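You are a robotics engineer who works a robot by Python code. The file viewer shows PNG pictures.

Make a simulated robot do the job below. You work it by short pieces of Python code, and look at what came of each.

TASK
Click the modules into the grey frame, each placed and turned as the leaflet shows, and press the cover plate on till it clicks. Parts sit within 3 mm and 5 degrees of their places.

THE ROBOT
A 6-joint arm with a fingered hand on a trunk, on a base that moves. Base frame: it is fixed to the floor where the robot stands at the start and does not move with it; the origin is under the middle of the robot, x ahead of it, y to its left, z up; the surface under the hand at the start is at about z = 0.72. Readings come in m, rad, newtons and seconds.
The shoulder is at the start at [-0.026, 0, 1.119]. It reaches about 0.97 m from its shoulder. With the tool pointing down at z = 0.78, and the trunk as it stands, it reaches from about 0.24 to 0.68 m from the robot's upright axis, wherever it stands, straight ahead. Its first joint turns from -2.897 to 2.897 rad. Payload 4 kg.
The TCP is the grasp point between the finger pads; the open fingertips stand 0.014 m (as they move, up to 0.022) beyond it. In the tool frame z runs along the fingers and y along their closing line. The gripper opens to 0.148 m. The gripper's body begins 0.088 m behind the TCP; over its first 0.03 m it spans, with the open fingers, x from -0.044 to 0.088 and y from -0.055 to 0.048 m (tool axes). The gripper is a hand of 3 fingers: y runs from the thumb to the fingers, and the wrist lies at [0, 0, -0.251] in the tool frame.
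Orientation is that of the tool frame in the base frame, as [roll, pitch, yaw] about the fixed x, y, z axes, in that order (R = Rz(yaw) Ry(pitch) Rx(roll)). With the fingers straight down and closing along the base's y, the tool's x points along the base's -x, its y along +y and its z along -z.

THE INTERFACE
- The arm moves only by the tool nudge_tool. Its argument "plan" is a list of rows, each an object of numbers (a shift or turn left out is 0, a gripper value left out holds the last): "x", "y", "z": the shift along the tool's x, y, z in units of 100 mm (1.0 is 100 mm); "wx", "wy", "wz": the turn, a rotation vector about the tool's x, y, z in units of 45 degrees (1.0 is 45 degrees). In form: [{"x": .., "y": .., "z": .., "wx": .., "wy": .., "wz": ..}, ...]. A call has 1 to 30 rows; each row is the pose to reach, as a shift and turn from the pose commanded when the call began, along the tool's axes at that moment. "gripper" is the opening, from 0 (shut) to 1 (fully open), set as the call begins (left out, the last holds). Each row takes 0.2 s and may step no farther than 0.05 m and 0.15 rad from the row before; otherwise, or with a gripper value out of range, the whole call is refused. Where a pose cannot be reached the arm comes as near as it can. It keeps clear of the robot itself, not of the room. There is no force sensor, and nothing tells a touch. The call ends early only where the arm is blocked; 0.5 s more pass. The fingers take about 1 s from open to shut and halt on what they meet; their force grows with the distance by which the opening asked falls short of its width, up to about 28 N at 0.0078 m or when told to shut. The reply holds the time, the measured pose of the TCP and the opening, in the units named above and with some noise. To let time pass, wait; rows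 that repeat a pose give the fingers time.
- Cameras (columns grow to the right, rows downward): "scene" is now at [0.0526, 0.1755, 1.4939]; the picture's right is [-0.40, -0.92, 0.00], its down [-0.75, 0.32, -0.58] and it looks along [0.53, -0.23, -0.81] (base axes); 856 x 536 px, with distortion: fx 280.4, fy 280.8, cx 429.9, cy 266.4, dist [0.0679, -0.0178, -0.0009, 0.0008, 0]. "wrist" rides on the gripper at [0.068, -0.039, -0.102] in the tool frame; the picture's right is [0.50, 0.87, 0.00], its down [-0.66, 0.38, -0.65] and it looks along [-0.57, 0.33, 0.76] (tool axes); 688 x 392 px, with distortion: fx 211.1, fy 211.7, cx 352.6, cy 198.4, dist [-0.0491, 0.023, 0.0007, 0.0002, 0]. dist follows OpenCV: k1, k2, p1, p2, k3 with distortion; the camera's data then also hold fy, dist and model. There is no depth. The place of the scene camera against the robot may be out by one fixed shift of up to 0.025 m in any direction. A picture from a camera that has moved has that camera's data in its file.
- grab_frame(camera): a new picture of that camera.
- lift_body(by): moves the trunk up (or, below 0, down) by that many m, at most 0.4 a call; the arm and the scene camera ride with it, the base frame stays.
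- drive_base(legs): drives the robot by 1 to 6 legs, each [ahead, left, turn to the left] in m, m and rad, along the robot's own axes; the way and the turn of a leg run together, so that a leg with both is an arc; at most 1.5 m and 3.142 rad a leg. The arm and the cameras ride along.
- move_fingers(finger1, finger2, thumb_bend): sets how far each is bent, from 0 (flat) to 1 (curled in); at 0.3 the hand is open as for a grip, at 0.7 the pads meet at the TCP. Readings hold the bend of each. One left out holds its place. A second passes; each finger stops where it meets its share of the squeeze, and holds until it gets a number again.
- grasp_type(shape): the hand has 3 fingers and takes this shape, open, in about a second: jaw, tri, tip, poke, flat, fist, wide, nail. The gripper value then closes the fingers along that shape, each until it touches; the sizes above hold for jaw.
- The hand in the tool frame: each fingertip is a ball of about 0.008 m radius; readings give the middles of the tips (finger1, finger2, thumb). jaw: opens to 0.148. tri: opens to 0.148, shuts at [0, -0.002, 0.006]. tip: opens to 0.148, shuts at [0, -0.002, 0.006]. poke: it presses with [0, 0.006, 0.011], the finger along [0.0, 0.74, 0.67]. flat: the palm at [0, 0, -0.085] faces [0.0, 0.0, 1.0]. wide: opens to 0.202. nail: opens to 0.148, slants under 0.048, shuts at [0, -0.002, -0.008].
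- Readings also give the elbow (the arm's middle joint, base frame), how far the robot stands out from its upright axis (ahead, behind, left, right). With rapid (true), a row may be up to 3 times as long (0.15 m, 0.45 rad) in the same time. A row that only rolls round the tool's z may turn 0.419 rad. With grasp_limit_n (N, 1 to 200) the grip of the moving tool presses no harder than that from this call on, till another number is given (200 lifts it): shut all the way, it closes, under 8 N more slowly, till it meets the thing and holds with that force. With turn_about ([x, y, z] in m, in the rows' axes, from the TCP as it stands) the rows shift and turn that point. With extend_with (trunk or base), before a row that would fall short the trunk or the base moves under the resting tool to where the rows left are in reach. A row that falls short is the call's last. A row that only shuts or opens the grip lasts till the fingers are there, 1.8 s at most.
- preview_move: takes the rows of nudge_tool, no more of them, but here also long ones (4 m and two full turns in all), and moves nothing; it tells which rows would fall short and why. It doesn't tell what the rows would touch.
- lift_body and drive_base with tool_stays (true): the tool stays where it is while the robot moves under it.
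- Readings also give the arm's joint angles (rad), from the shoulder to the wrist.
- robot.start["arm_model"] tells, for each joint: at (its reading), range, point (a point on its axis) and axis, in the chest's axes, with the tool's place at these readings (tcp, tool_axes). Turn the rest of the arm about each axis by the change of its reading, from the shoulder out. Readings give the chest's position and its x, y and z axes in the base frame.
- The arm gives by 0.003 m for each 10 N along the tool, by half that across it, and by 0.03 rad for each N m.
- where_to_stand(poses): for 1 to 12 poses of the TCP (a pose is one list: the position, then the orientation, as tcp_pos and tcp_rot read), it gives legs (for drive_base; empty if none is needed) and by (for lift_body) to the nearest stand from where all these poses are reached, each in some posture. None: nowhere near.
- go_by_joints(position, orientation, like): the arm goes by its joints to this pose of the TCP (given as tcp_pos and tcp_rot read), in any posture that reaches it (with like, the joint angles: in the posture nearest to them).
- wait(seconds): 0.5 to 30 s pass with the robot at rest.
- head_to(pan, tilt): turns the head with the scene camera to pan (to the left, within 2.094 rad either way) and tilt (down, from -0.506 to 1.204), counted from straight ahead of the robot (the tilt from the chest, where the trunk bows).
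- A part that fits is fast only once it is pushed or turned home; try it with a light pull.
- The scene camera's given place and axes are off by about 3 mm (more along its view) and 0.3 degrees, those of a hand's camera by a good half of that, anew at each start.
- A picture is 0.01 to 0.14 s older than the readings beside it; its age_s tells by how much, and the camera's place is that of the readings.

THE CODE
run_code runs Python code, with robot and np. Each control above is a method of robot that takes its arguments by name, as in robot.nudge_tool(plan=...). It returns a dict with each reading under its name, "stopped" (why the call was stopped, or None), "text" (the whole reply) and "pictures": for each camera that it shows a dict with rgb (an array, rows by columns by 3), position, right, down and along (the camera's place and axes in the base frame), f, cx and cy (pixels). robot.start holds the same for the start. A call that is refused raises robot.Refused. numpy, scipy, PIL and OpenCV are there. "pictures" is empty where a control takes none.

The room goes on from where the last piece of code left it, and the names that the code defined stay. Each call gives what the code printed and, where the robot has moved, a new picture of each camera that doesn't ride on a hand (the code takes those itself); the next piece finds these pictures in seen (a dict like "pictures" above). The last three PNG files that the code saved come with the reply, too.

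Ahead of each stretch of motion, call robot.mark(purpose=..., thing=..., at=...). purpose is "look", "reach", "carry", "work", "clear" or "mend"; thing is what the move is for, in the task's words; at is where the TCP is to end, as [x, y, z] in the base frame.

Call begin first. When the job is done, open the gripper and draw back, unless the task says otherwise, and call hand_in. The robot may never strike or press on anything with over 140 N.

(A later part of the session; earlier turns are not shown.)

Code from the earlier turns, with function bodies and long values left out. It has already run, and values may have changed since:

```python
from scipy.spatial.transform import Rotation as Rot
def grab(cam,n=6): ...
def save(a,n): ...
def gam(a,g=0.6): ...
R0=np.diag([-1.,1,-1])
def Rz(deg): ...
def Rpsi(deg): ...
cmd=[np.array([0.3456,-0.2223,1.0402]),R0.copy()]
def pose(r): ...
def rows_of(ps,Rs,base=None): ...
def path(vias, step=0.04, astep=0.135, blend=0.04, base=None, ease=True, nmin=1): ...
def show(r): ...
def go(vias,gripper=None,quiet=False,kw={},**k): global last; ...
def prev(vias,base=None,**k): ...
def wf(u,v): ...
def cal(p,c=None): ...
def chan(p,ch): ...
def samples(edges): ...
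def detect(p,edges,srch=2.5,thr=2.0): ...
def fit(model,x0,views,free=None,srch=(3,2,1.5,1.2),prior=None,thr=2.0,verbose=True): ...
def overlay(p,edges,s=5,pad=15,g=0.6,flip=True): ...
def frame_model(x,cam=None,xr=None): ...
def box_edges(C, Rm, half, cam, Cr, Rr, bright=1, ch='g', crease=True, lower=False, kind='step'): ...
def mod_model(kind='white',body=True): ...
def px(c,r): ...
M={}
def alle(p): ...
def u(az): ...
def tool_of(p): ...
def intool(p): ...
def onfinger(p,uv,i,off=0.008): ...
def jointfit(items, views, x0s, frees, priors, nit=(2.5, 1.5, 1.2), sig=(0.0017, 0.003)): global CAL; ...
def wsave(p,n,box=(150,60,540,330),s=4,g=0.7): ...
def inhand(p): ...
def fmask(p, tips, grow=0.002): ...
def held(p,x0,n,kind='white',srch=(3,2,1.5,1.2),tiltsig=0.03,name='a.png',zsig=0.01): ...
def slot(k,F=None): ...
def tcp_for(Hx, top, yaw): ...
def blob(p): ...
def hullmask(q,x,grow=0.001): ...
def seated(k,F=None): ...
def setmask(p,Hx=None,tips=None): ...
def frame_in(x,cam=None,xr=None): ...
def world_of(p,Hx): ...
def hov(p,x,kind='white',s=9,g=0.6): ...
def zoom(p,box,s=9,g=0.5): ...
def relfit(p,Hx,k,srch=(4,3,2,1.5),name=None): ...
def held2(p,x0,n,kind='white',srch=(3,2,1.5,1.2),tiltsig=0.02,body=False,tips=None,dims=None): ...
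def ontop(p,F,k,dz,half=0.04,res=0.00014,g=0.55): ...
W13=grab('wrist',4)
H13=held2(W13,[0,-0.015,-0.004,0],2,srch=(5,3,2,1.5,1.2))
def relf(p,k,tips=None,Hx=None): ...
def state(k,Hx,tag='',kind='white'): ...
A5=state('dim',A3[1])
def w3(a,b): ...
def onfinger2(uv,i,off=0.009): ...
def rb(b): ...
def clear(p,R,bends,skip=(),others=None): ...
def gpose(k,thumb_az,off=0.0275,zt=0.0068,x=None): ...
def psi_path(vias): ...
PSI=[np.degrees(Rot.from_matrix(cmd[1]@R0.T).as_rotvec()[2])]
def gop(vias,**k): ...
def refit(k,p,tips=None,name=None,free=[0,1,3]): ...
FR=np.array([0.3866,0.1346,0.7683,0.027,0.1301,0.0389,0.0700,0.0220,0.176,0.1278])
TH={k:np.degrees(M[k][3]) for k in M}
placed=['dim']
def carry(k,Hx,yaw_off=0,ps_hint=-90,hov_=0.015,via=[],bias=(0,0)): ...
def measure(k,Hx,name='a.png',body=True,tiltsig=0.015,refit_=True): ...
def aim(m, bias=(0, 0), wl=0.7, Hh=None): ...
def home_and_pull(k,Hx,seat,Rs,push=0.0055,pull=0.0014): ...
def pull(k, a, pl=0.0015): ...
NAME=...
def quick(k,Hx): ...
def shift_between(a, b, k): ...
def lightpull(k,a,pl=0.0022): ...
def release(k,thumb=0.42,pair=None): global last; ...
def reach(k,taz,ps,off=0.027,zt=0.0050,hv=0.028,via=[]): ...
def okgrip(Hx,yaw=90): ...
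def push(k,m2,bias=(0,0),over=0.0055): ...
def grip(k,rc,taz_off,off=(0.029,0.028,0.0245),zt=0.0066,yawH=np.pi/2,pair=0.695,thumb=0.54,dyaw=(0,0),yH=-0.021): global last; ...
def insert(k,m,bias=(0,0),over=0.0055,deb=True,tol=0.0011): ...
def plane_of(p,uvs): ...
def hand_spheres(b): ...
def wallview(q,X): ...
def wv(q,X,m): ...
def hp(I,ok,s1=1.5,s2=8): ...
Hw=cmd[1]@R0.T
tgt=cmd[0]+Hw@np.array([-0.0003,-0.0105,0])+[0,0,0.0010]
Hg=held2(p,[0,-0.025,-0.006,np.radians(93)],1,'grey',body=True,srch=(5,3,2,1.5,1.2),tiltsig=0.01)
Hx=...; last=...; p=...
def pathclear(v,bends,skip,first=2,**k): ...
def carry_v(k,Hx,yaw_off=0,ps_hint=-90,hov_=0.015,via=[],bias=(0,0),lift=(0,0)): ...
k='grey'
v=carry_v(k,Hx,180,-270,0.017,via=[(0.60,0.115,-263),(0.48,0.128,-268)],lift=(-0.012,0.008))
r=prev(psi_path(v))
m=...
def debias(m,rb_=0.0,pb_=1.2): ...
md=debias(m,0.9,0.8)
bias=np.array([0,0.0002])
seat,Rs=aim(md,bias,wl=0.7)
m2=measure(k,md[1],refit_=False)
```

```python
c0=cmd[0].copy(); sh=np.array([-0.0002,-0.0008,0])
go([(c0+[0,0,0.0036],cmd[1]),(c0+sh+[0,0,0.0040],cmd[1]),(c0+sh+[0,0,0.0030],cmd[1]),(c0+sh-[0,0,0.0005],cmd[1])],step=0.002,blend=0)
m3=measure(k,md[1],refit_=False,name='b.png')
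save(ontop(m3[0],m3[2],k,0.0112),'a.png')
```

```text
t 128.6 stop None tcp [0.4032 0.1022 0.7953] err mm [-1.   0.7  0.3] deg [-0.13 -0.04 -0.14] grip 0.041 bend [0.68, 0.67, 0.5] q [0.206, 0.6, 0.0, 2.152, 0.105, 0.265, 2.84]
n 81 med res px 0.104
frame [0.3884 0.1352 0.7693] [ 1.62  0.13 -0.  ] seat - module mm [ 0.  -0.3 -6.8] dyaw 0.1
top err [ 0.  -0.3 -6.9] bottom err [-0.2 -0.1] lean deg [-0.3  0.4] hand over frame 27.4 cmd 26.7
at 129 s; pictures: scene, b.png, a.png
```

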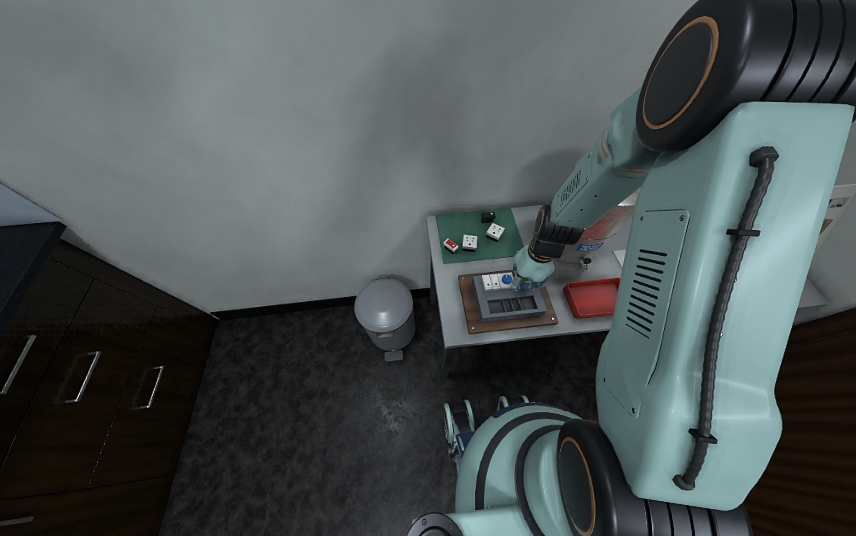

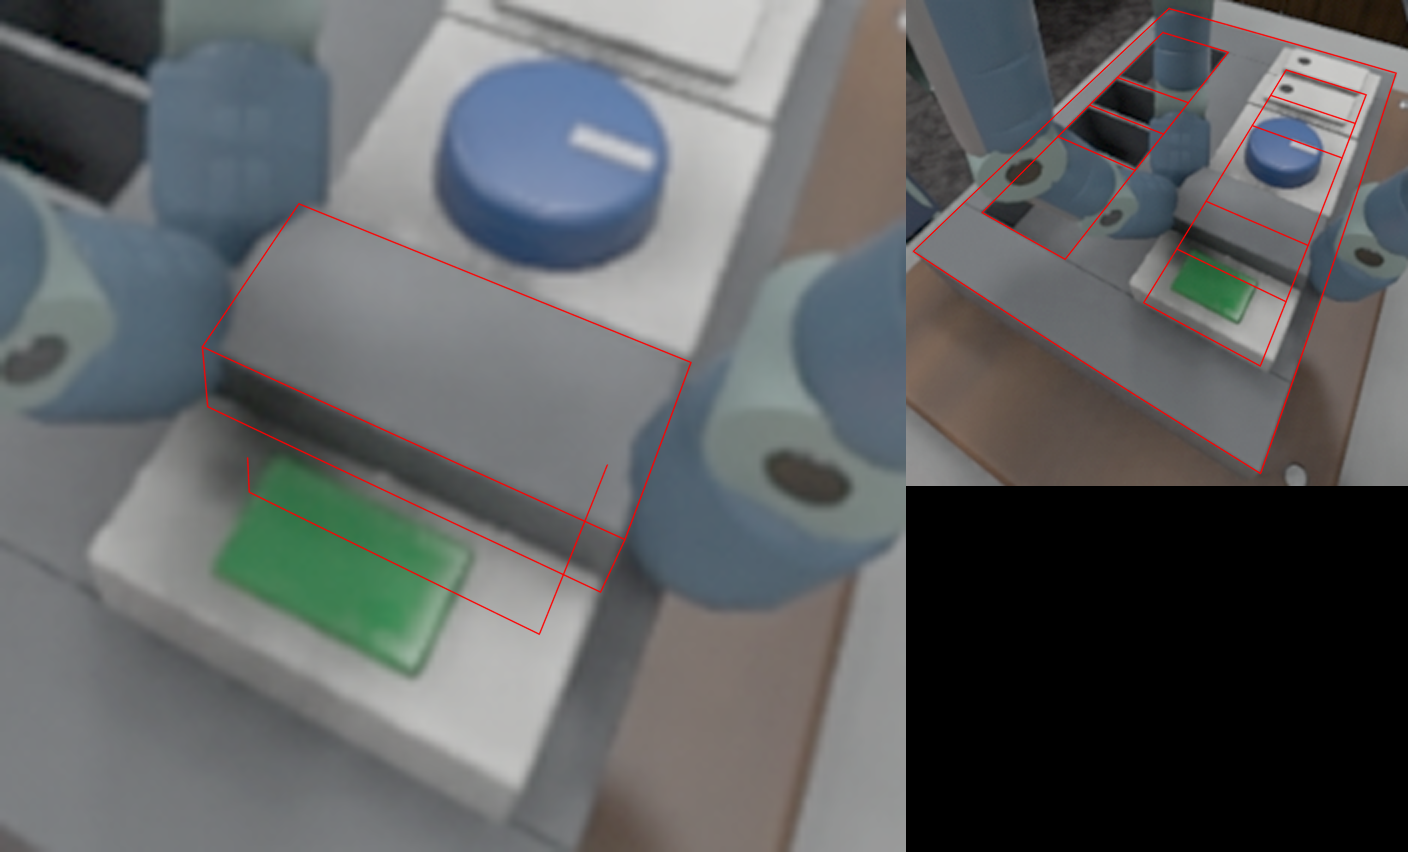

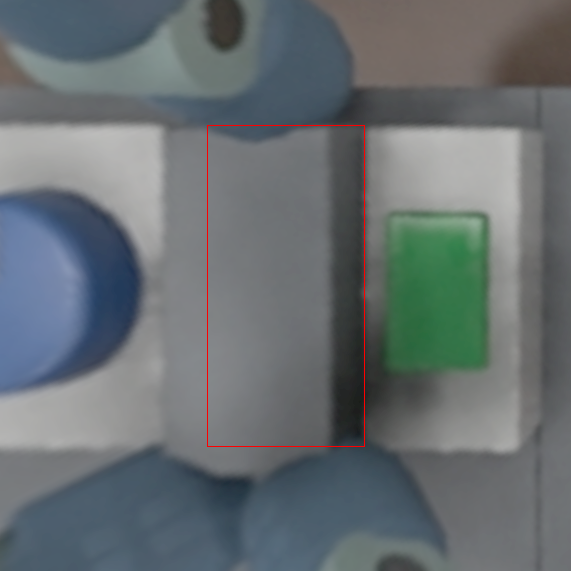

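```python
robot.mark(purpose="work",thing=NAME[k],at=list(cmd[0]-[0,0,0.009]))
go([(np.r_[cmd[0][:2],FR[2]+0.0125],cmd[1])],step=0.004,quiet=True); print(last['fingertips'])
a=quick(k,md[1])
if a[3]+md[1][2]<0.0115: b=lightpull(k,a,0.0022)
```

```text
[[0.0072, 0.0087, 0.0057], [-0.0079, 0.009, 0.0071], [0.0006, -0.046, 0.0066]]
hand over frame 17.1 cmd 12.5  deflection 4.6  held top 8.8
hand over frame 18.4 cmd 19.3  deflection -1.0  held top 10.0
top shifted mm [ 0.   -0.42] match 0.983
at 131 s; pictures: scene, b.png
```

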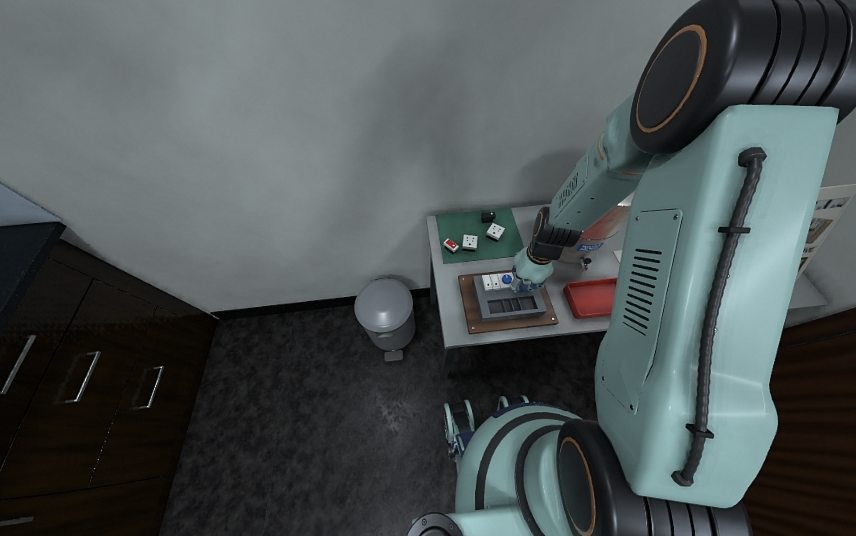

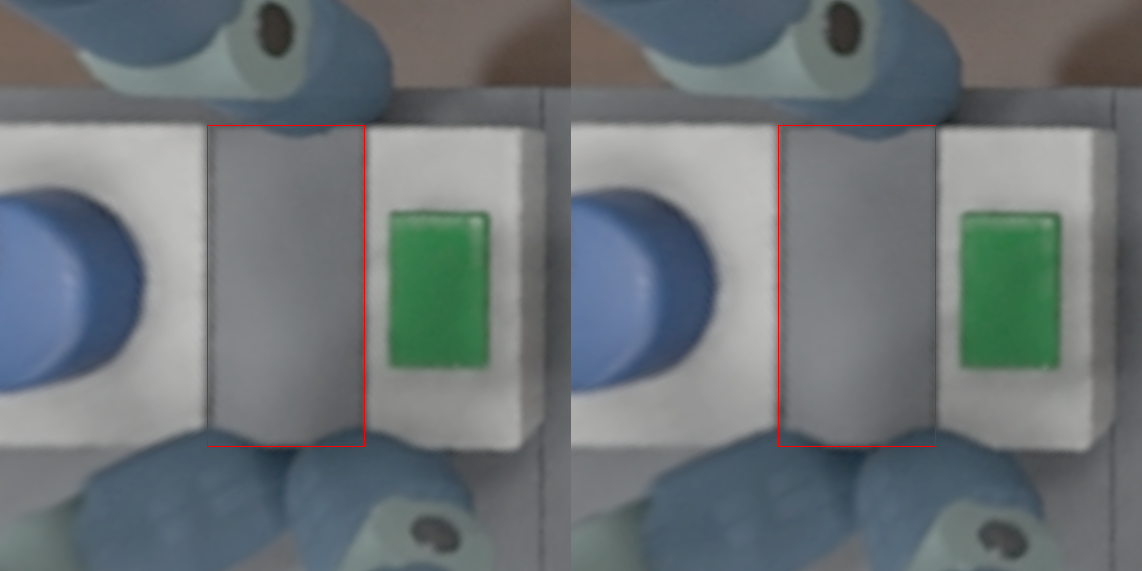

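```python
_cl=clear
def clear(p,R,bends,skip=()):
    out=_cl(p,R,bends,skip); S=hand_spheres(bends); C=S[:,:3]@R.T+p; c_=slot('dim')
    d=np.c_[np.hypot(C[:,0]-c_[0],C[:,1]-c_[1])-.013,C[:,2]-c_[2]-0.022]; v=(np.linalg.norm(np.maximum(d,0),axis=1)-S[:,3]).min()
    if v<0.025: out['knob']=round(v*1000,1)
    return {a_:float(b_) for a_,b_ in out.items()}
placed.append('grey')
B2=(0.665,0.665,0.395)
for dy in(0,-5,5): print('sA',dy,clear(*gpose('sA',TH['sA']-90+dy,0.026,0.0066),B2))
print('sA thumb .42',clear(*gpose('sA',TH['sA']-90,0.024,0.0066),(0.66,0.66,0.42)))
print('sB',clear(*gpose('sB',TH['sB']-180,0.026,0.0066),B2,['sA']))
for kk in('sB','red','black'):
    for bb,of in(((0.68,0.68,0.51),0.020),((0.668,0.668,0.39),0.023)):
        print('insert',kk,of,clear(slot(kk)+u(1.5)*of+[0,0,0.018],Rpsi(-88.5),bb))
placed.remove('grey')
```

```text
sA 0 {'sA': 3.0, 'red': 7.3, 'sB': 11.2}
sA -5 {'sA': 1.7, 'red': 10.2, 'sB': 13.3}
sA 5 {'sA': 1.7, 'red': 4.6, 'sB': 10.1}
sA thumb .42 {'sA': 1.5, 'red': 8.8, 'sB': 11.3}
sB {'sB': 2.3, 'black': 19.7}
insert sB 0.02 {'in_dim': 6.2, 'in_grey': 6.2, 'in_green': 6.2, 'knob': 14.8}
insert sB 0.023 {'in_dim': 2.7, 'in_grey': 2.8, 'in_green': 2.8, 'knob': 10.9}
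insert red 0.02 {'in_dim': 6.2, 'in_grey': 6.2, 'in_w1': 8.4, 'in_green': 8.4, 'in_w2': 23.6, 'knob': 14.3}
insert red 0.023 {'in_dim': 2.7, 'in_grey': 2.7, 'in_green': 4.7, 'in_w1': 4.7, 'in_w2': 20.8, 'knob': 11.3}
insert black 0.02 {'in_w1': 6.2, 'in_dim': 6.2, 'in_w2': 8.4, 'in_grey': 8.4, 'in_green': 23.6, 'knob': 14.4}
insert black 0.023 {'in_w1': 2.7, 'in_dim': 2.7, 'in_grey': 4.7, 'in_w2': 4.7, 'in_green': 20.8, 'knob': 11.4}
at 131 s; pictures: none, as the robot has not moved
```

```python
release('grey',0.40,0.662)
k='sA'; rc=reach(k,TH[k]-90,TH[k]-360,off=0.026,zt=0.0062)
print(last['fingertips'])
wsave(rc[0],'b.png',(0,0,688,392),2)
```

```text
[0.66, 0.67, 0.41] [[0.0104, 0.0103, 0.0073], [-0.0078, 0.0092, 0.0069], [0.0011, -0.0673, 0.0054]]
t 135.2 stop None tcp [0.5739 0.1846 0.7871] err mm [-0.8 -0.3 -0.9] deg [-0.19 -0.13 -0.07] grip 0.0594 bend [0.66, 0.66, 0.42] q [0.0, 0.834, 0.0, 1.552, -0.005, 0.616, 1.815]
n 69 med res px 0.215
sA moved mm [ 1.  -0.6  0. ] deg 0.1
hand err [-0.8 -0.8  0.2]
[[0.0128, 0.0087, 0.0059], [-0.0127, 0.008, 0.006], [-0.0005, -0.0649, 0.0053]]
at 135 s; pictures: scene, a.png, b.png
```

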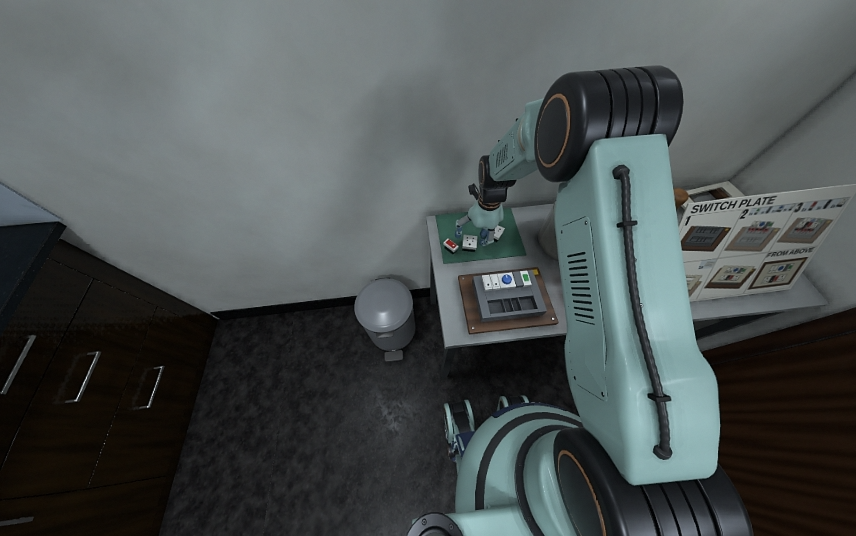

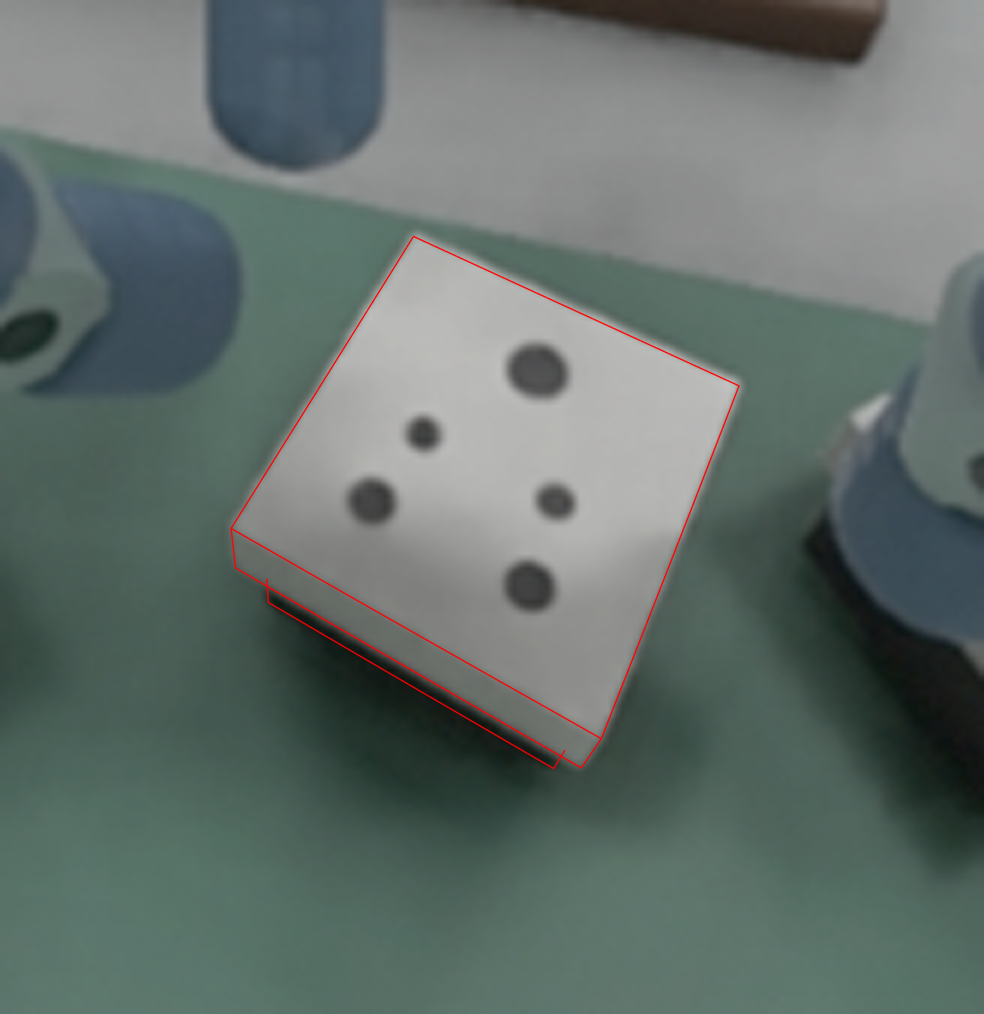

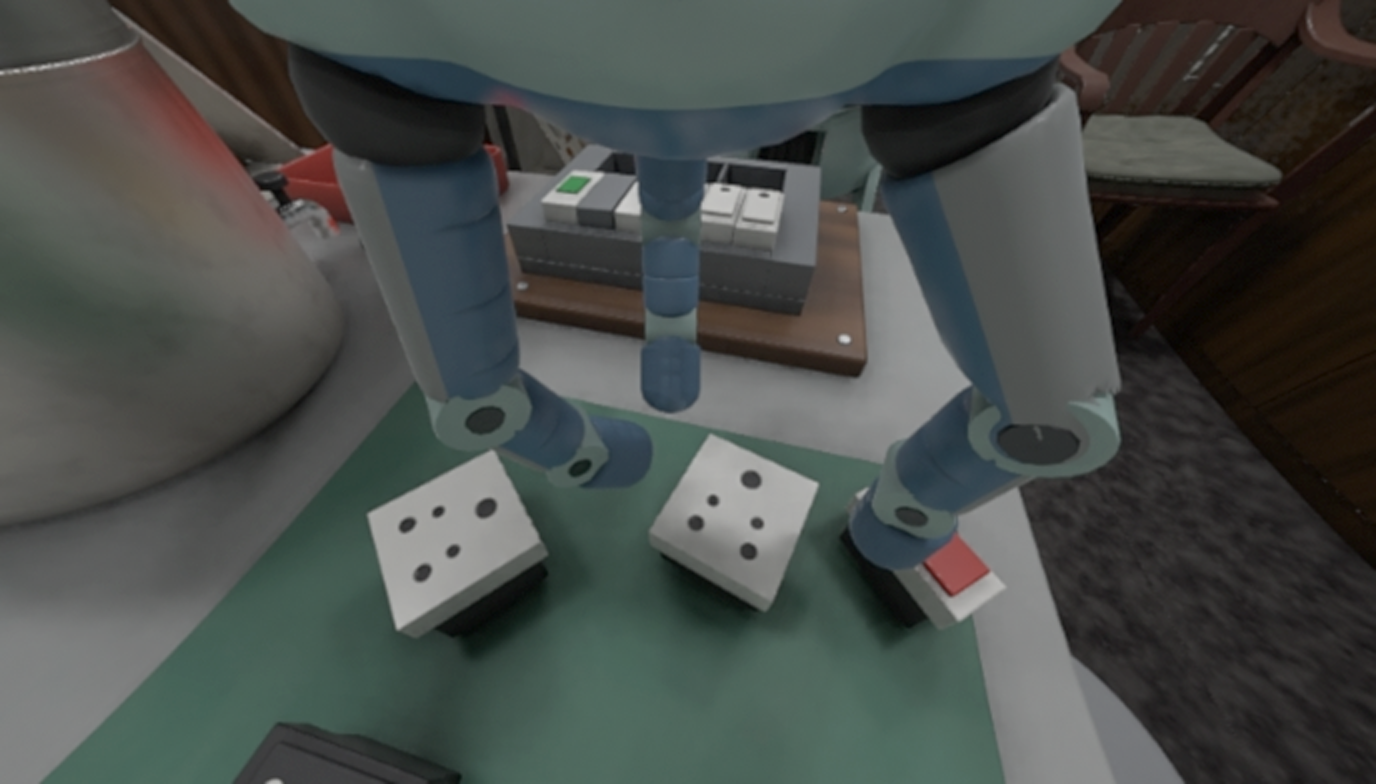

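```python
Hx=grip(k,rc,-90,off=(0.0265,0.026,0.0215),zt=0.0062,yawH=0,pair=0.68,thumb=0.56,yH=-0.018)
if Hx is not None and abs(Hx[1]+0.018)<0.004 and abs(Hx[2]+0.0065)<0.0028 and abs(Hx[3])<0.09:
    v=carry_v(k,Hx,0,0,0.012)
    v[1]=(v[1][0]+[0.0,0,0.006],v[1][1])
    robot.mark(purpose="carry",thing=NAME[k],at=list(v[-1][0]-[0,0,0.031]))
    gop(v,step=0.035,blend=0.025)
    m=measure(k,Hx,tiltsig=0.005)
```

```text
t 136.5 stop None tcp [0.5768 0.1895 0.7603] err mm [-0.8  0.1  0.4] deg [-0.19 -0.13 -0.24] grip 0.0594 bend [0.66, 0.66, 0.42] q [-0.007, 0.897, 0.0, 1.518, -0.009, 0.586, 1.827]
[0.67, 0.67, 0.5] [[0.0112, 0.0087, 0.0062], [-0.0097, 0.0086, 0.0072], [-0.0002, -0.0453, 0.0063]]
n 69 med res px 0.123
held mm [ -0.5 -18.4  -5.2] yaw 0.3 tilt [-1.9  0.2]
t 143.5 stop None tcp [0.3502 0.1953 0.8174] err mm [-0.3 -0.8  1.1] deg [ 0.21 -0.22 -0.12] grip 0.04 bend [0.67, 0.67, 0.5] q [-0.026, 0.476, 0.0, 2.374, 0.002, 0.15, -1.566]
n 58 med res px 0.11
held mm [ -0.6 -19.   -5.5] yaw 0.7 tilt [-1.2 -0.1]
n 102 med res px 0.1
frame [0.3872 0.1357 0.7677] [1.61 0.03 0.01] seat - module mm [  0.9   2.4 -31.2] dyaw -0.1
top err [  0.9   2.4 -31.2] bottom err [0.8 3. ] lean deg [-0.3  1.1] hand over frame 48.8 cmd 48.0
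at 144 s; pictures: scene, b.png, a.png
```

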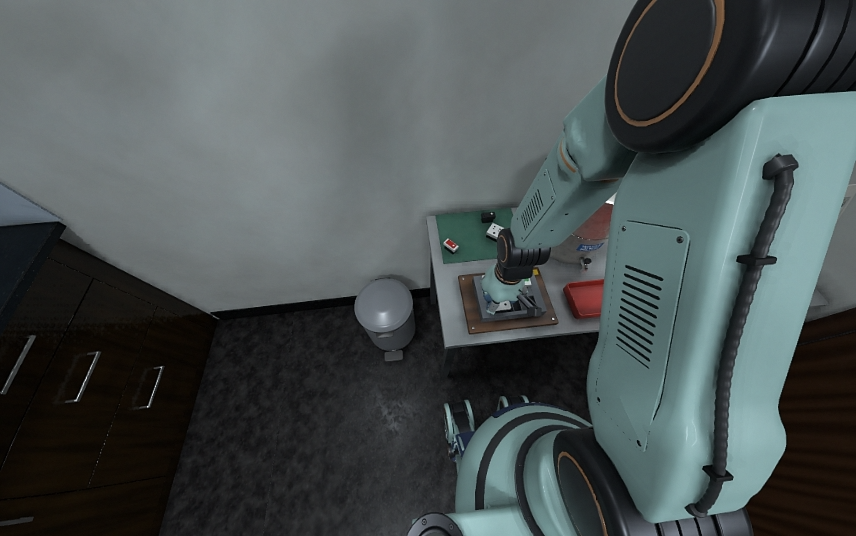

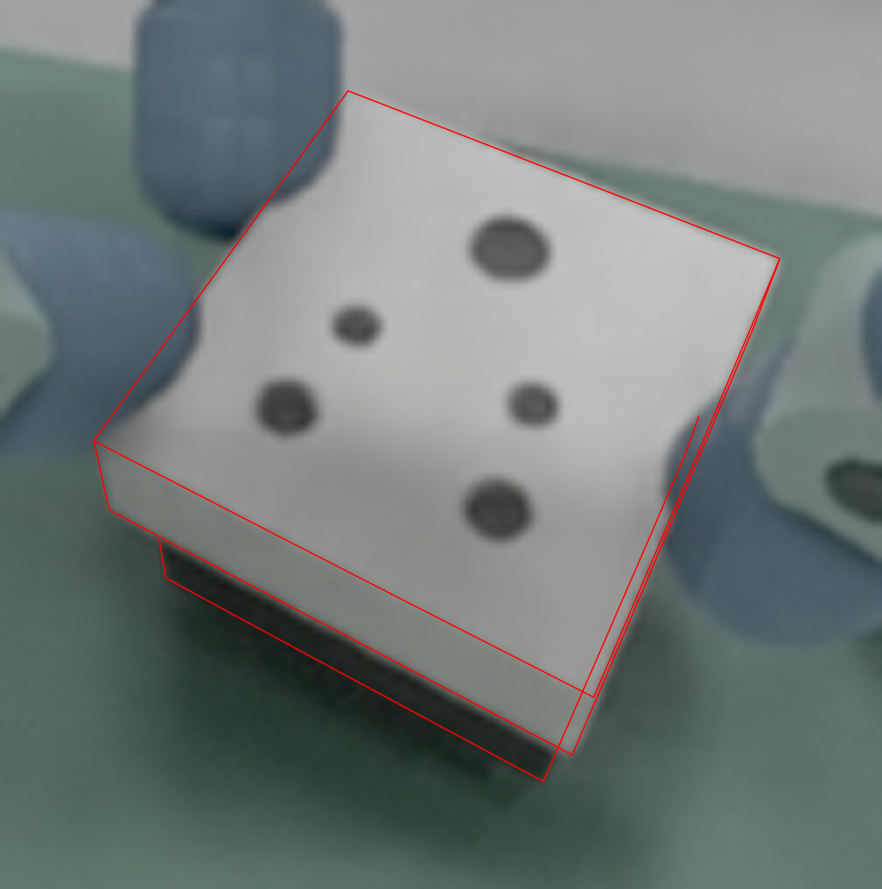

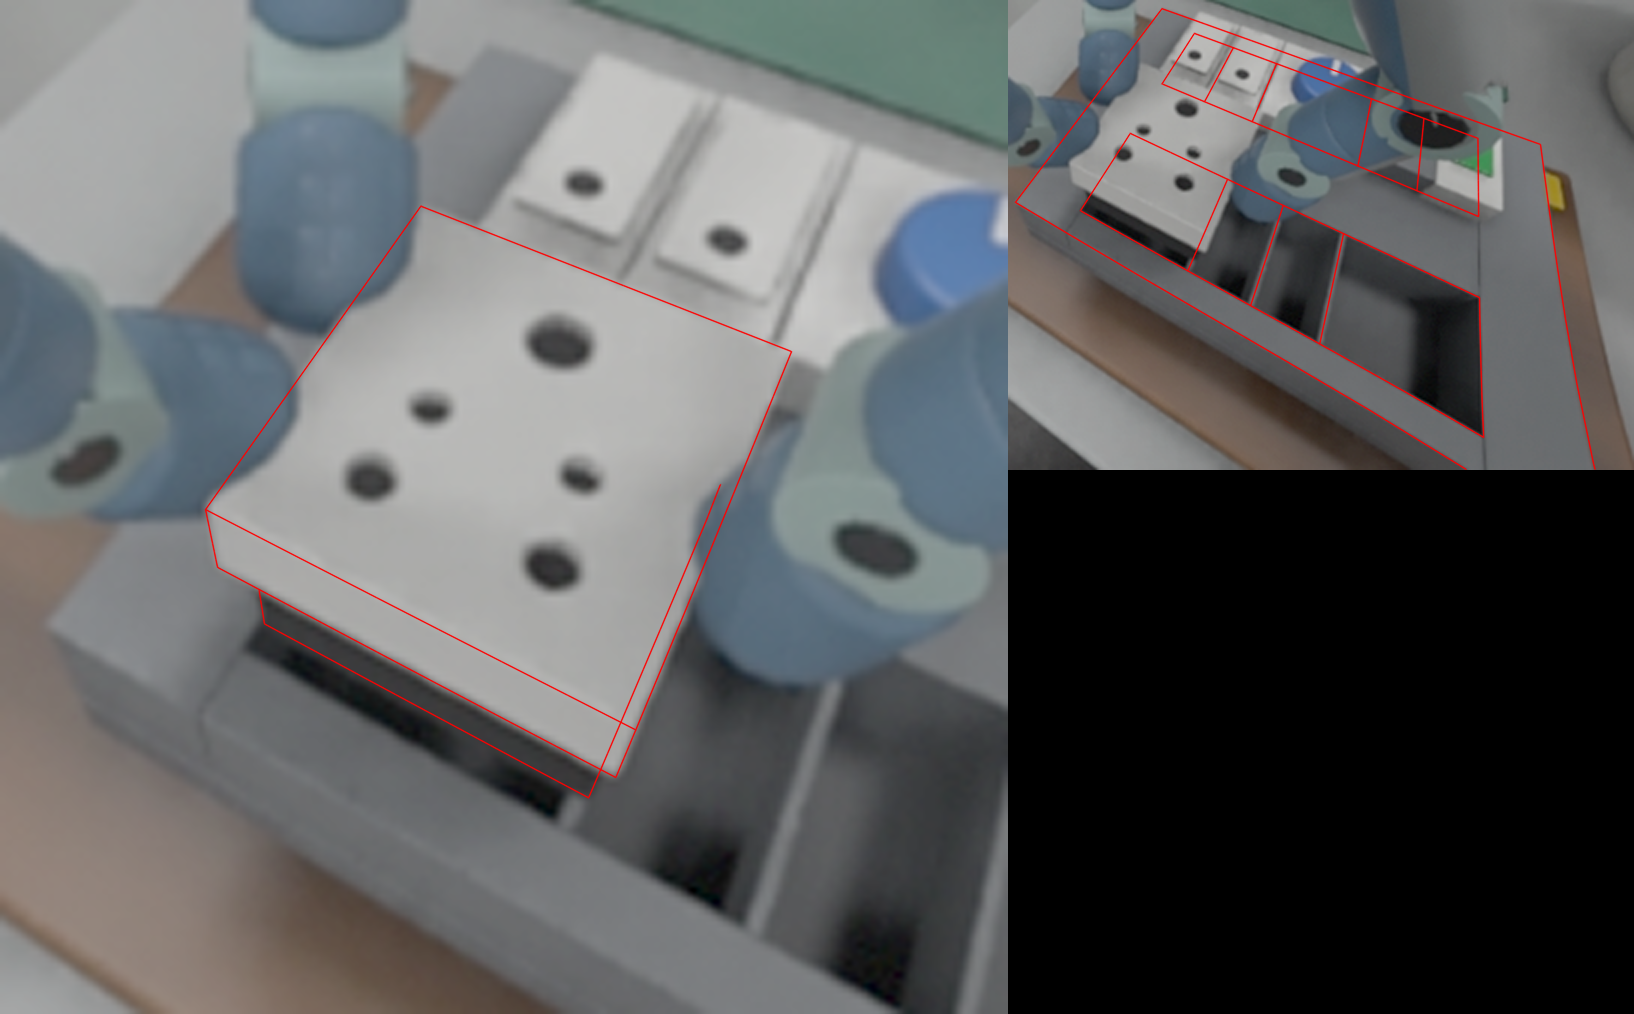

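```python
md=debias(m,-0.5,0.0)
m2,a,b=insert(k,md,(0,0),deb=False,over=0.005)
```

```text
n 99 med res px 0.102
frame [0.3861 0.1356 0.7684] [1.61 0.19 0.03] seat - module mm [ -0.3  -0.1 -20.9] dyaw -0.0
top err [ -0.3  -0.1 -20.7] bottom err [-0.4  0.3] lean deg [-0.3  0.7] hand over frame 38.5 cmd 38.2
t 146.2 stop None tcp [0.3496 0.1984 0.7855] err mm [-1.5 -0.3  5.5] deg [-0.2  -0.41  0.04] grip 0.0396 bend [0.68, 0.68, 0.5] q [-0.033, 0.578, 0.0, 2.351, -0.038, 0.07, -1.518]
[[0.0098, 0.0083, 0.0045], [-0.0097, 0.0077, 0.0061], [0.0007, -0.0459, 0.0061]]
hand over frame 16.7 cmd 11.7  deflection 5.0  held top 11.2
hand over frame 18.3 cmd 18.7  deflection -0.4  held top 12.8
top shifted mm [-0.28  0.  ] match 0.994
at 147 s; pictures: scene, a.png, b.png
```

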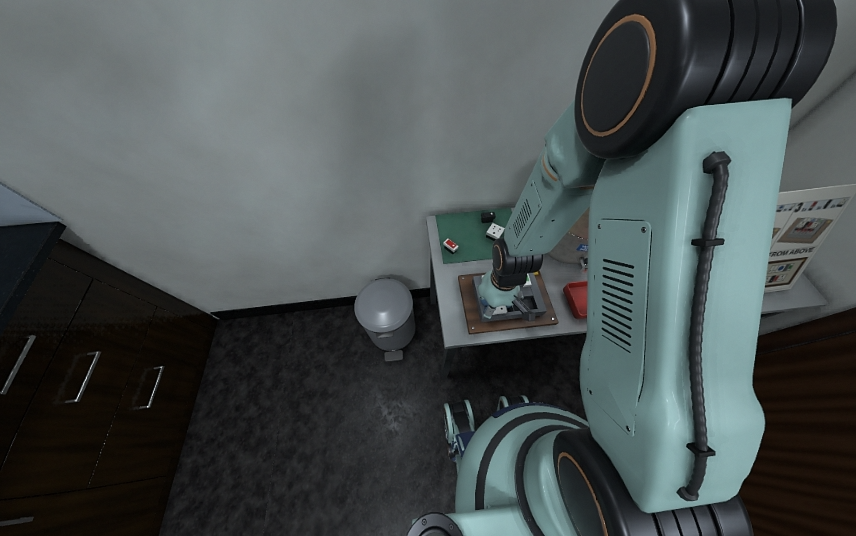

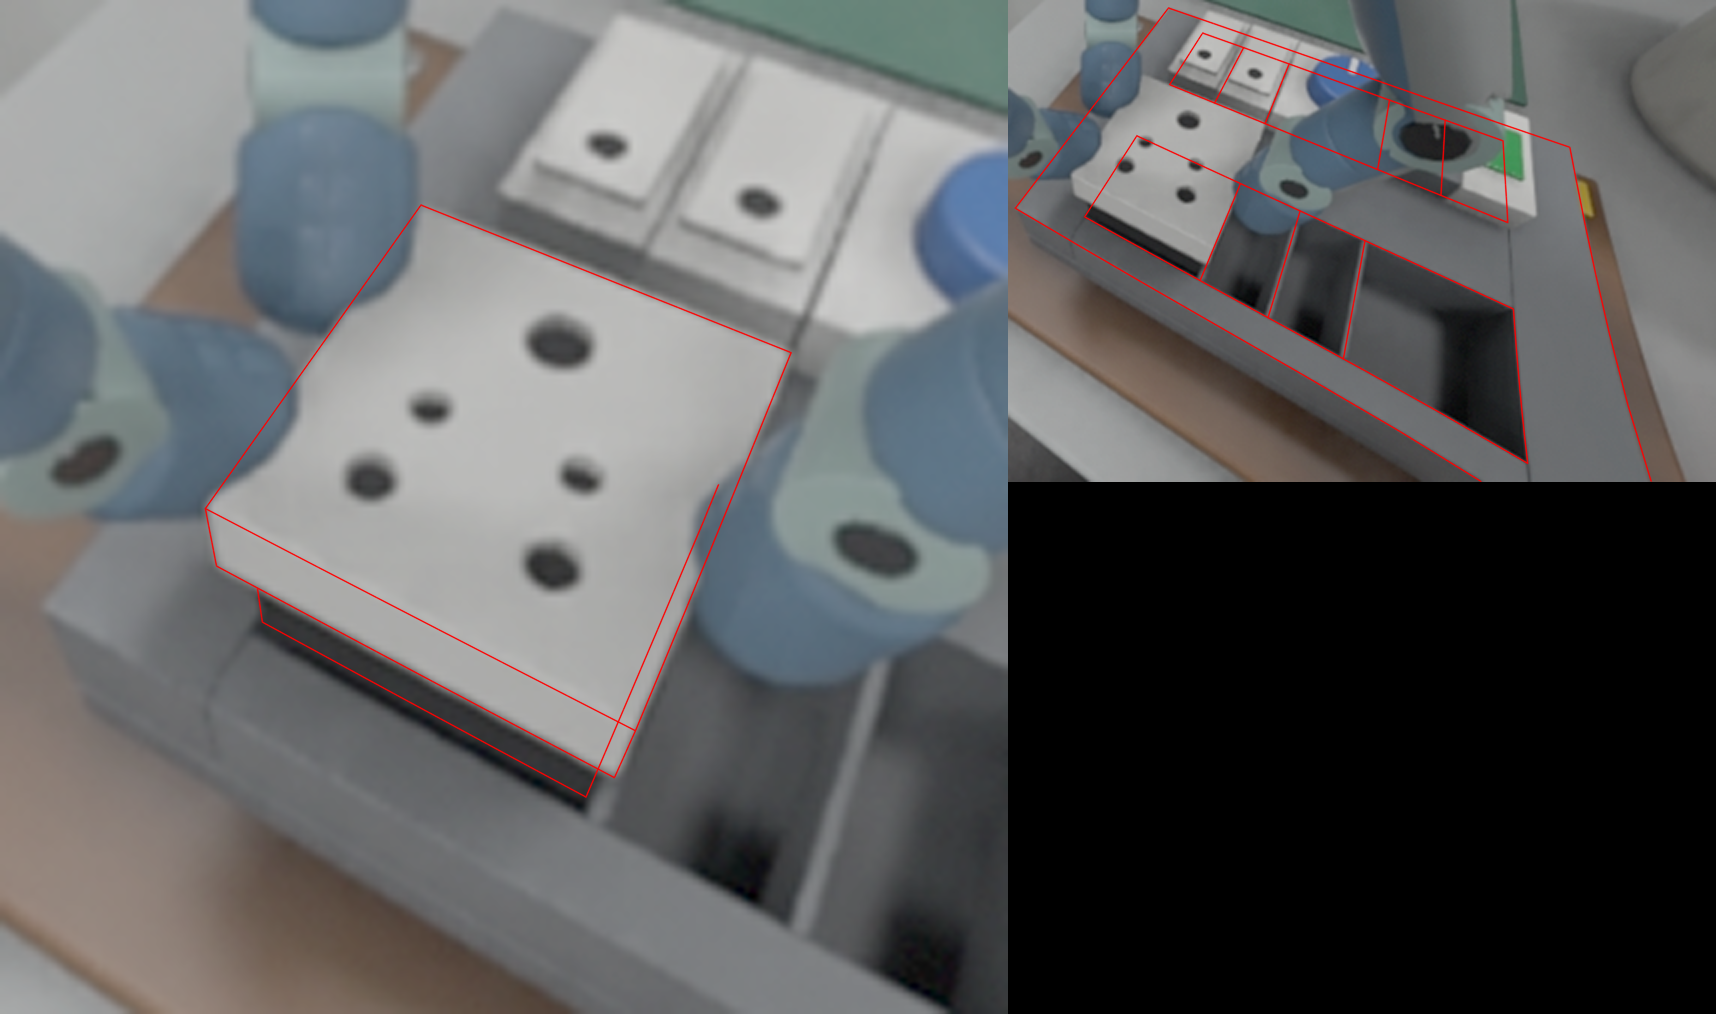

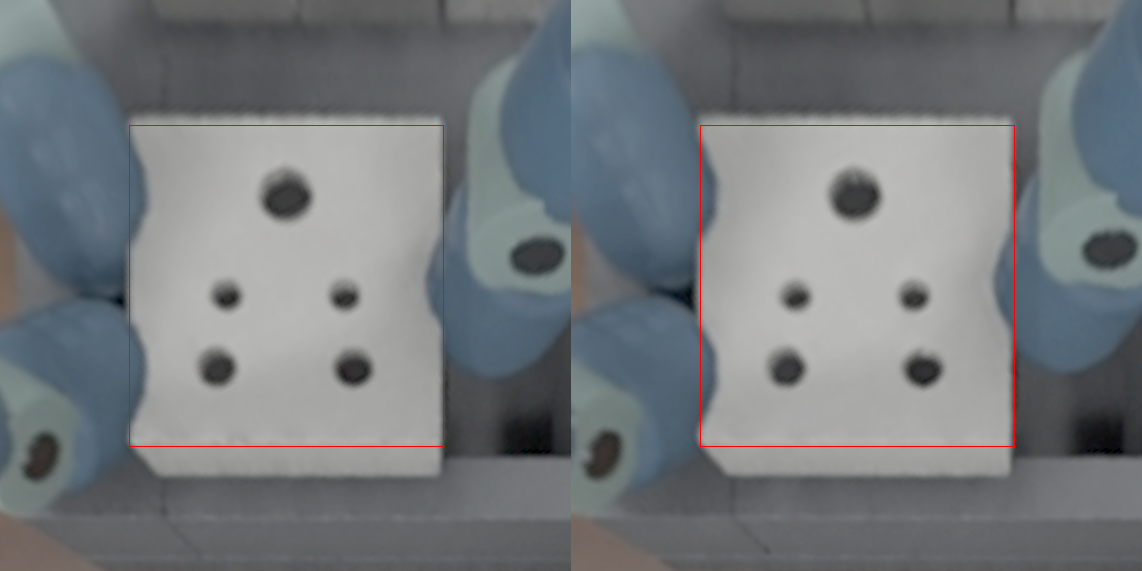

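```python
sv=last; svp=placed; placed=[]
last={'fingertips':[[0.0266,0.0155,0.0057],[-0.0292,0.0162,0.0063],[0.0003,-0.0257,0.0055]]}
Hh=held2(A5[0],A5[1],2,tiltsig=0.003); Fh,dh,_=relfit(A5[0],Hh,'dim')
last={'fingertips':[[0.0222,0.0128,0.006],[-0.0199,0.0127,0.0059],[-0.0003,-0.0598,0.0064]]}
Hc=held2(W13,H13,2,tiltsig=0.003); Fc,dc,_=relfit(W13,Hc,'dim')
last=sv; placed=svp
for x in(a,b):
    Hs=held2(x[0],np.r_[md[1][:10],0,0],2,tiltsig=0.003); relfit(x[0],Hs,k)
save(np.vstack([np.hstack([ontop(A5[0],Fh,'dim',z_),ontop(W13,Fc,'dim',z_),ontop(b[0],b[2],k,z_)]) for z_ in(0.0112,0.0)]),'b.png')
```

```text
n 56 med res px 0.192
held mm [ 0.5  2.4 -5.6] yaw 0.3 tilt [ 0.3 -1. ]
n 152 med res px 0.1
frame [0.3857 0.1345 0.7695] [1.76 0.13 0.14] seat - module mm [-0.3 -0.3  0.5] dyaw 0.3
n 58 med res px 0.105
held mm [ -0.5 -15.5  -6.9] yaw 0.6 tilt [ 2.  -1.5]
n 136 med res px 0.1
frame [0.3866 0.1342 0.7689] [1.71 0.23 0.2 ] seat - module mm [-0.3  0.5 -0.8] dyaw -0.0
n 53 med res px 0.071
held mm [ -0.5 -19.2  -4.2] yaw 0.6 tilt [ 0.  -0.9]
n 85 med res px 0.18
frame [0.3872 0.1343 0.7676] [ 1.71 -0.11  0.11] seat - module mm [-0.   0.1 -0.5] dyaw 0.1
n 53 med res px 0.027
held mm [ -0.5 -18.8  -5.8] yaw 0.7 tilt [ 0.  -1.3]
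n 86 med res px 0.193
frame [0.387  0.1346 0.7681] [1.8  0.11 0.02] seat - module mm [-0.  -0.1 -0.5] dyaw 0.1
at 147 s; pictures: b.png
```

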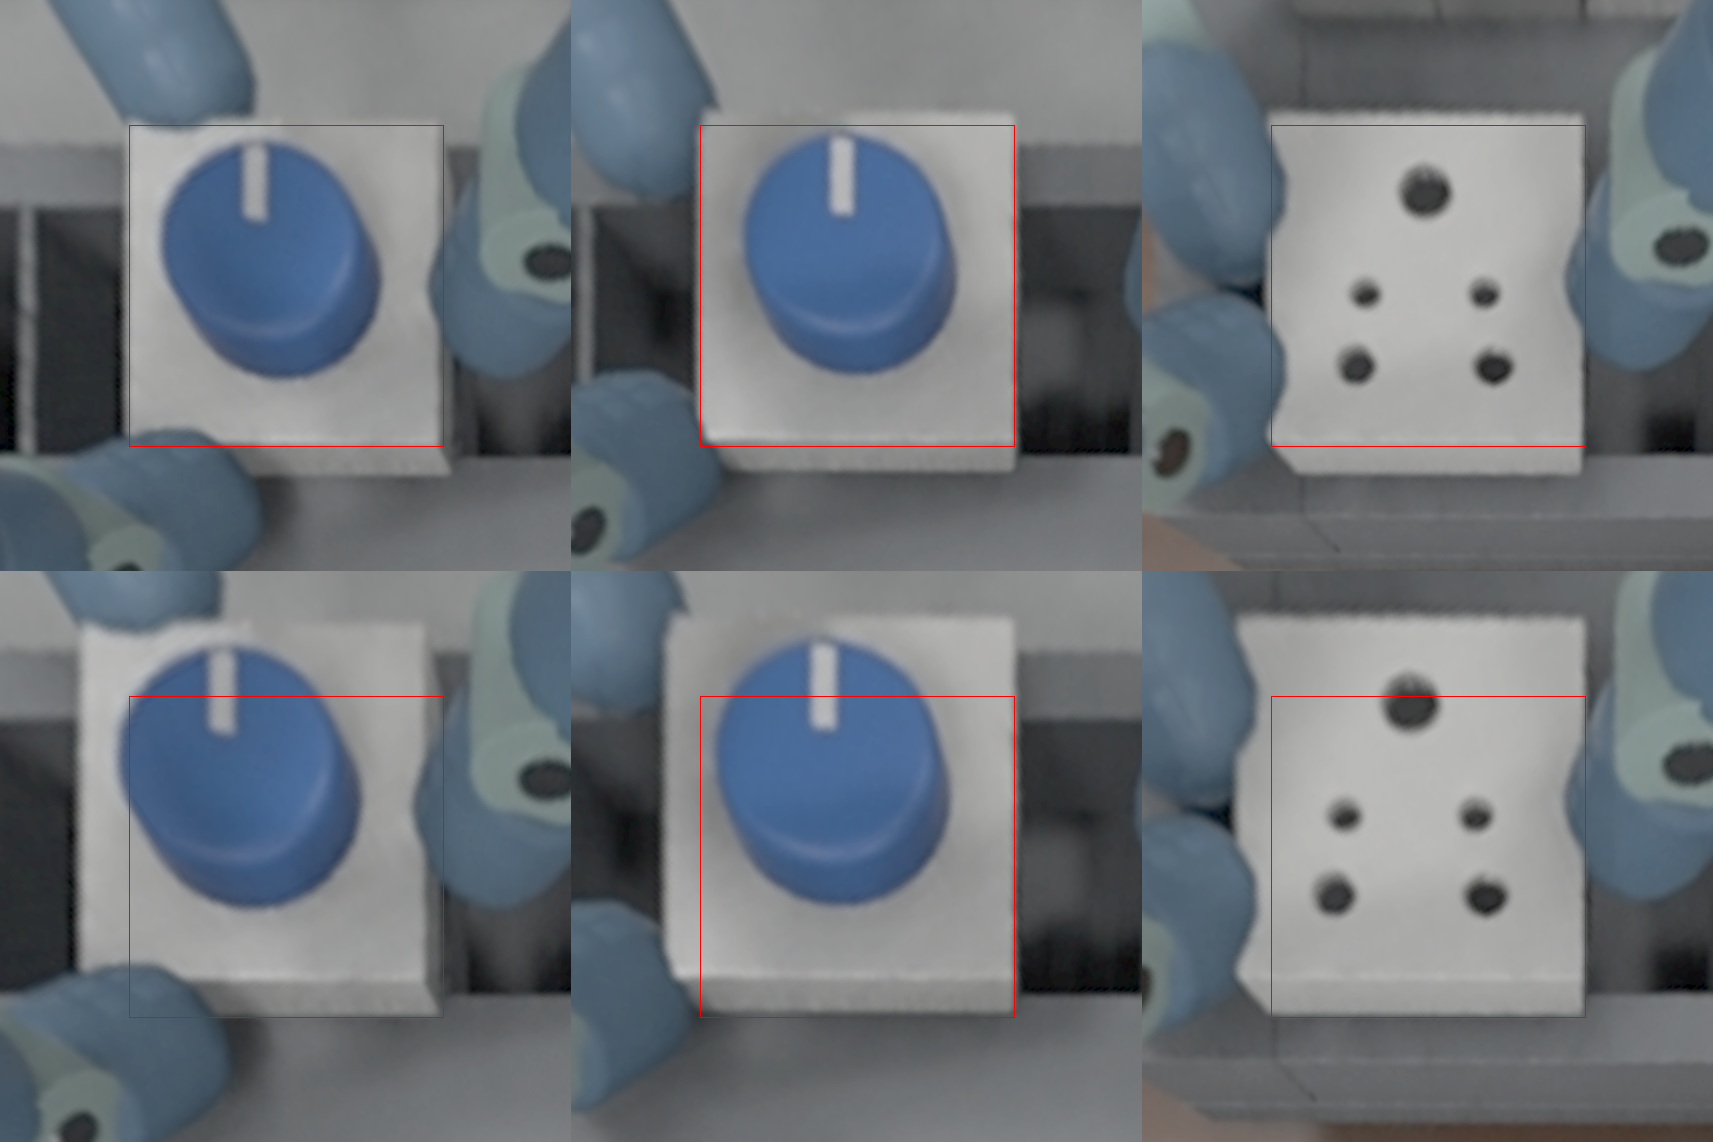

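```python
go([(cmd[0]+[0,0,0.0011],cmd[1])],quiet=True)
b2=quick(k,a[1]); shift_between(a,b2,k)
Hs=held2(b2[0],np.r_[md[1][:10],0,0],2,tiltsig=0.003); relfit(b2[0],Hs,k);
```

```text
hand over frame 18.1 cmd 19.8  deflection -1.7  held top 12.6
top shifted mm [0. 0.] match 0.996
n 54 med res px 0.078
held mm [ -0.5 -18.9  -5.7] yaw 0.8 tilt [ 0.  -1.3]
n 84 med res px 0.171
frame [0.3869 0.1347 0.7682] [1.83 0.04 0.06] seat - module mm [-0.1  0.1 -0.3] dyaw 0.1
at 148 s; pictures: scene
```

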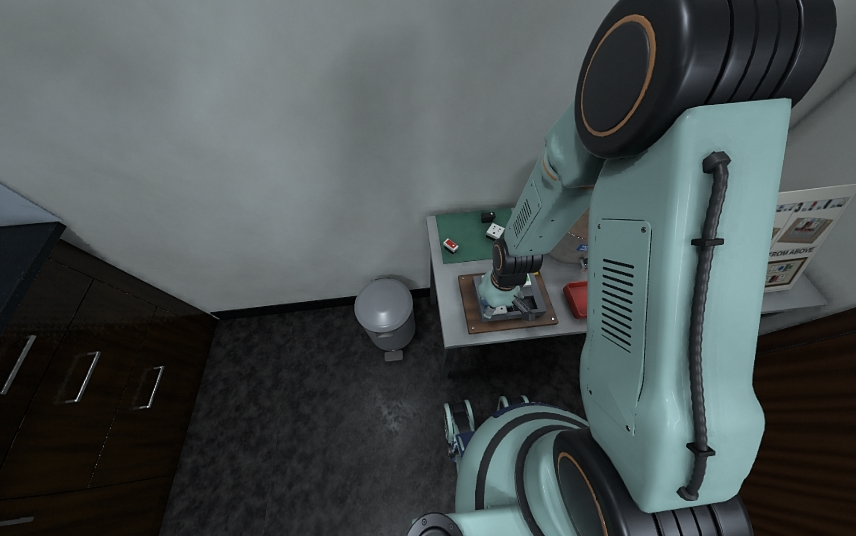

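```python
release('sA',0.40,0.657)
k='sB'; rc=reach(k,TH[k]-180,TH[k]-90,off=0.027,zt=0.0066)
print(last['fingertips'])
moved=np.abs((rc[1]-M[k])[:2]).max()
if moved<0.004:
    Hx=grip(k,rc,-180,off=(0.027,0.0265,0.022),zt=0.0068,yawH=np.pi/2,pair=0.68,thumb=0.56,yH=-0.019)
    if Hx is not None and abs(Hx[1]+0.019)<0.004 and abs(Hx[2]+0.0065)<0.0028 and abs(Hx[3]-np.pi/2)<0.09:
        v=carry_v(k,Hx,0,-90,0.013)
        v[0]=(v[0][0]+[0,0,0.018],v[0][1]); v[1]=(v[1][0]+[0.012,0,0.006],v[1][1])
        print(pathclear(v,(0.67,0.67,0.5),[k],first=3))
        robot.mark(purpose="carry",thing=NAME[k],at=list(v[-1][0]-[0,0,0.032]))
        gop(v,step=0.035,blend=0.025)
        m=measure(k,Hx,tiltsig=0.005)
```

```text
[0.65, 0.65, 0.41] [[0.015, 0.0089, 0.0062], [-0.0147, 0.0103, 0.0057], [-0.0008, -0.0658, 0.0059]]
t 151.0 stop None tcp [0.5938 0.1358 0.7896] err mm [-0.2 -0.5  1.3] deg [ 0.11 -0.05  0.15] grip 0.0597 bend [0.65, 0.65, 0.41] q [0.086, 0.873, 0.0, 1.454, 0.021, 0.675, -2.588]
n 76 med res px 0.195
sB moved mm [ 0.9 -0.   0. ] deg -0.3
hand err [ 0.6 -0.1  1. ]
[[0.0154, 0.0077, 0.0058], [-0.0149, 0.0085, 0.0055], [-0.0008, -0.0658, 0.0059]]
t 152.3 stop None tcp [0.5986 0.1344 0.7606] err mm [0.3 0.9 0.1] deg [ 0.04 -0.22  0.34] grip 0.0597 bend [0.65, 0.65, 0.41] q [0.089, 0.939, 0.0, 1.414, 0.023, 0.648, -2.59]
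[0.66, 0.66, 0.51] [[0.0106, 0.0088, 0.0074], [-0.0109, 0.0096, 0.0066], [0.0004, -0.0459, 0.0068]]
n 77 med res px 0.137
held mm [ -0.5 -18.9  -6.3] yaw 90.5 tilt [0.4 2. ]
{}
t 158.1 stop None tcp [0.3724 0.0896 0.8175] err mm [ 0.7  0.1 -0.9] deg [ 0.23 -0.2   0.14] grip 0.0416 bend [0.66, 0.67, 0.5] q [0.262, 0.508, 0.0, 2.264, 0.164, 0.239, -0.44]
n 76 med res px 0.096
held mm [ -0.5 -19.4  -6.2] yaw 90.1 tilt [-0.4  1.8]
n 57 med res px 0.096
frame [0.3864 0.136  0.7687] [ 1.59  0.1  -0.17] seat - module mm [  0.7   2.4 -32. ] dyaw 0.4
top err [  0.7   2.4 -32.2] bottom err [1.6 2.5] lean deg [1.8 0.2] hand over frame 50.3 cmd 50.1
at 158 s; pictures: scene, b.png, a.png
```

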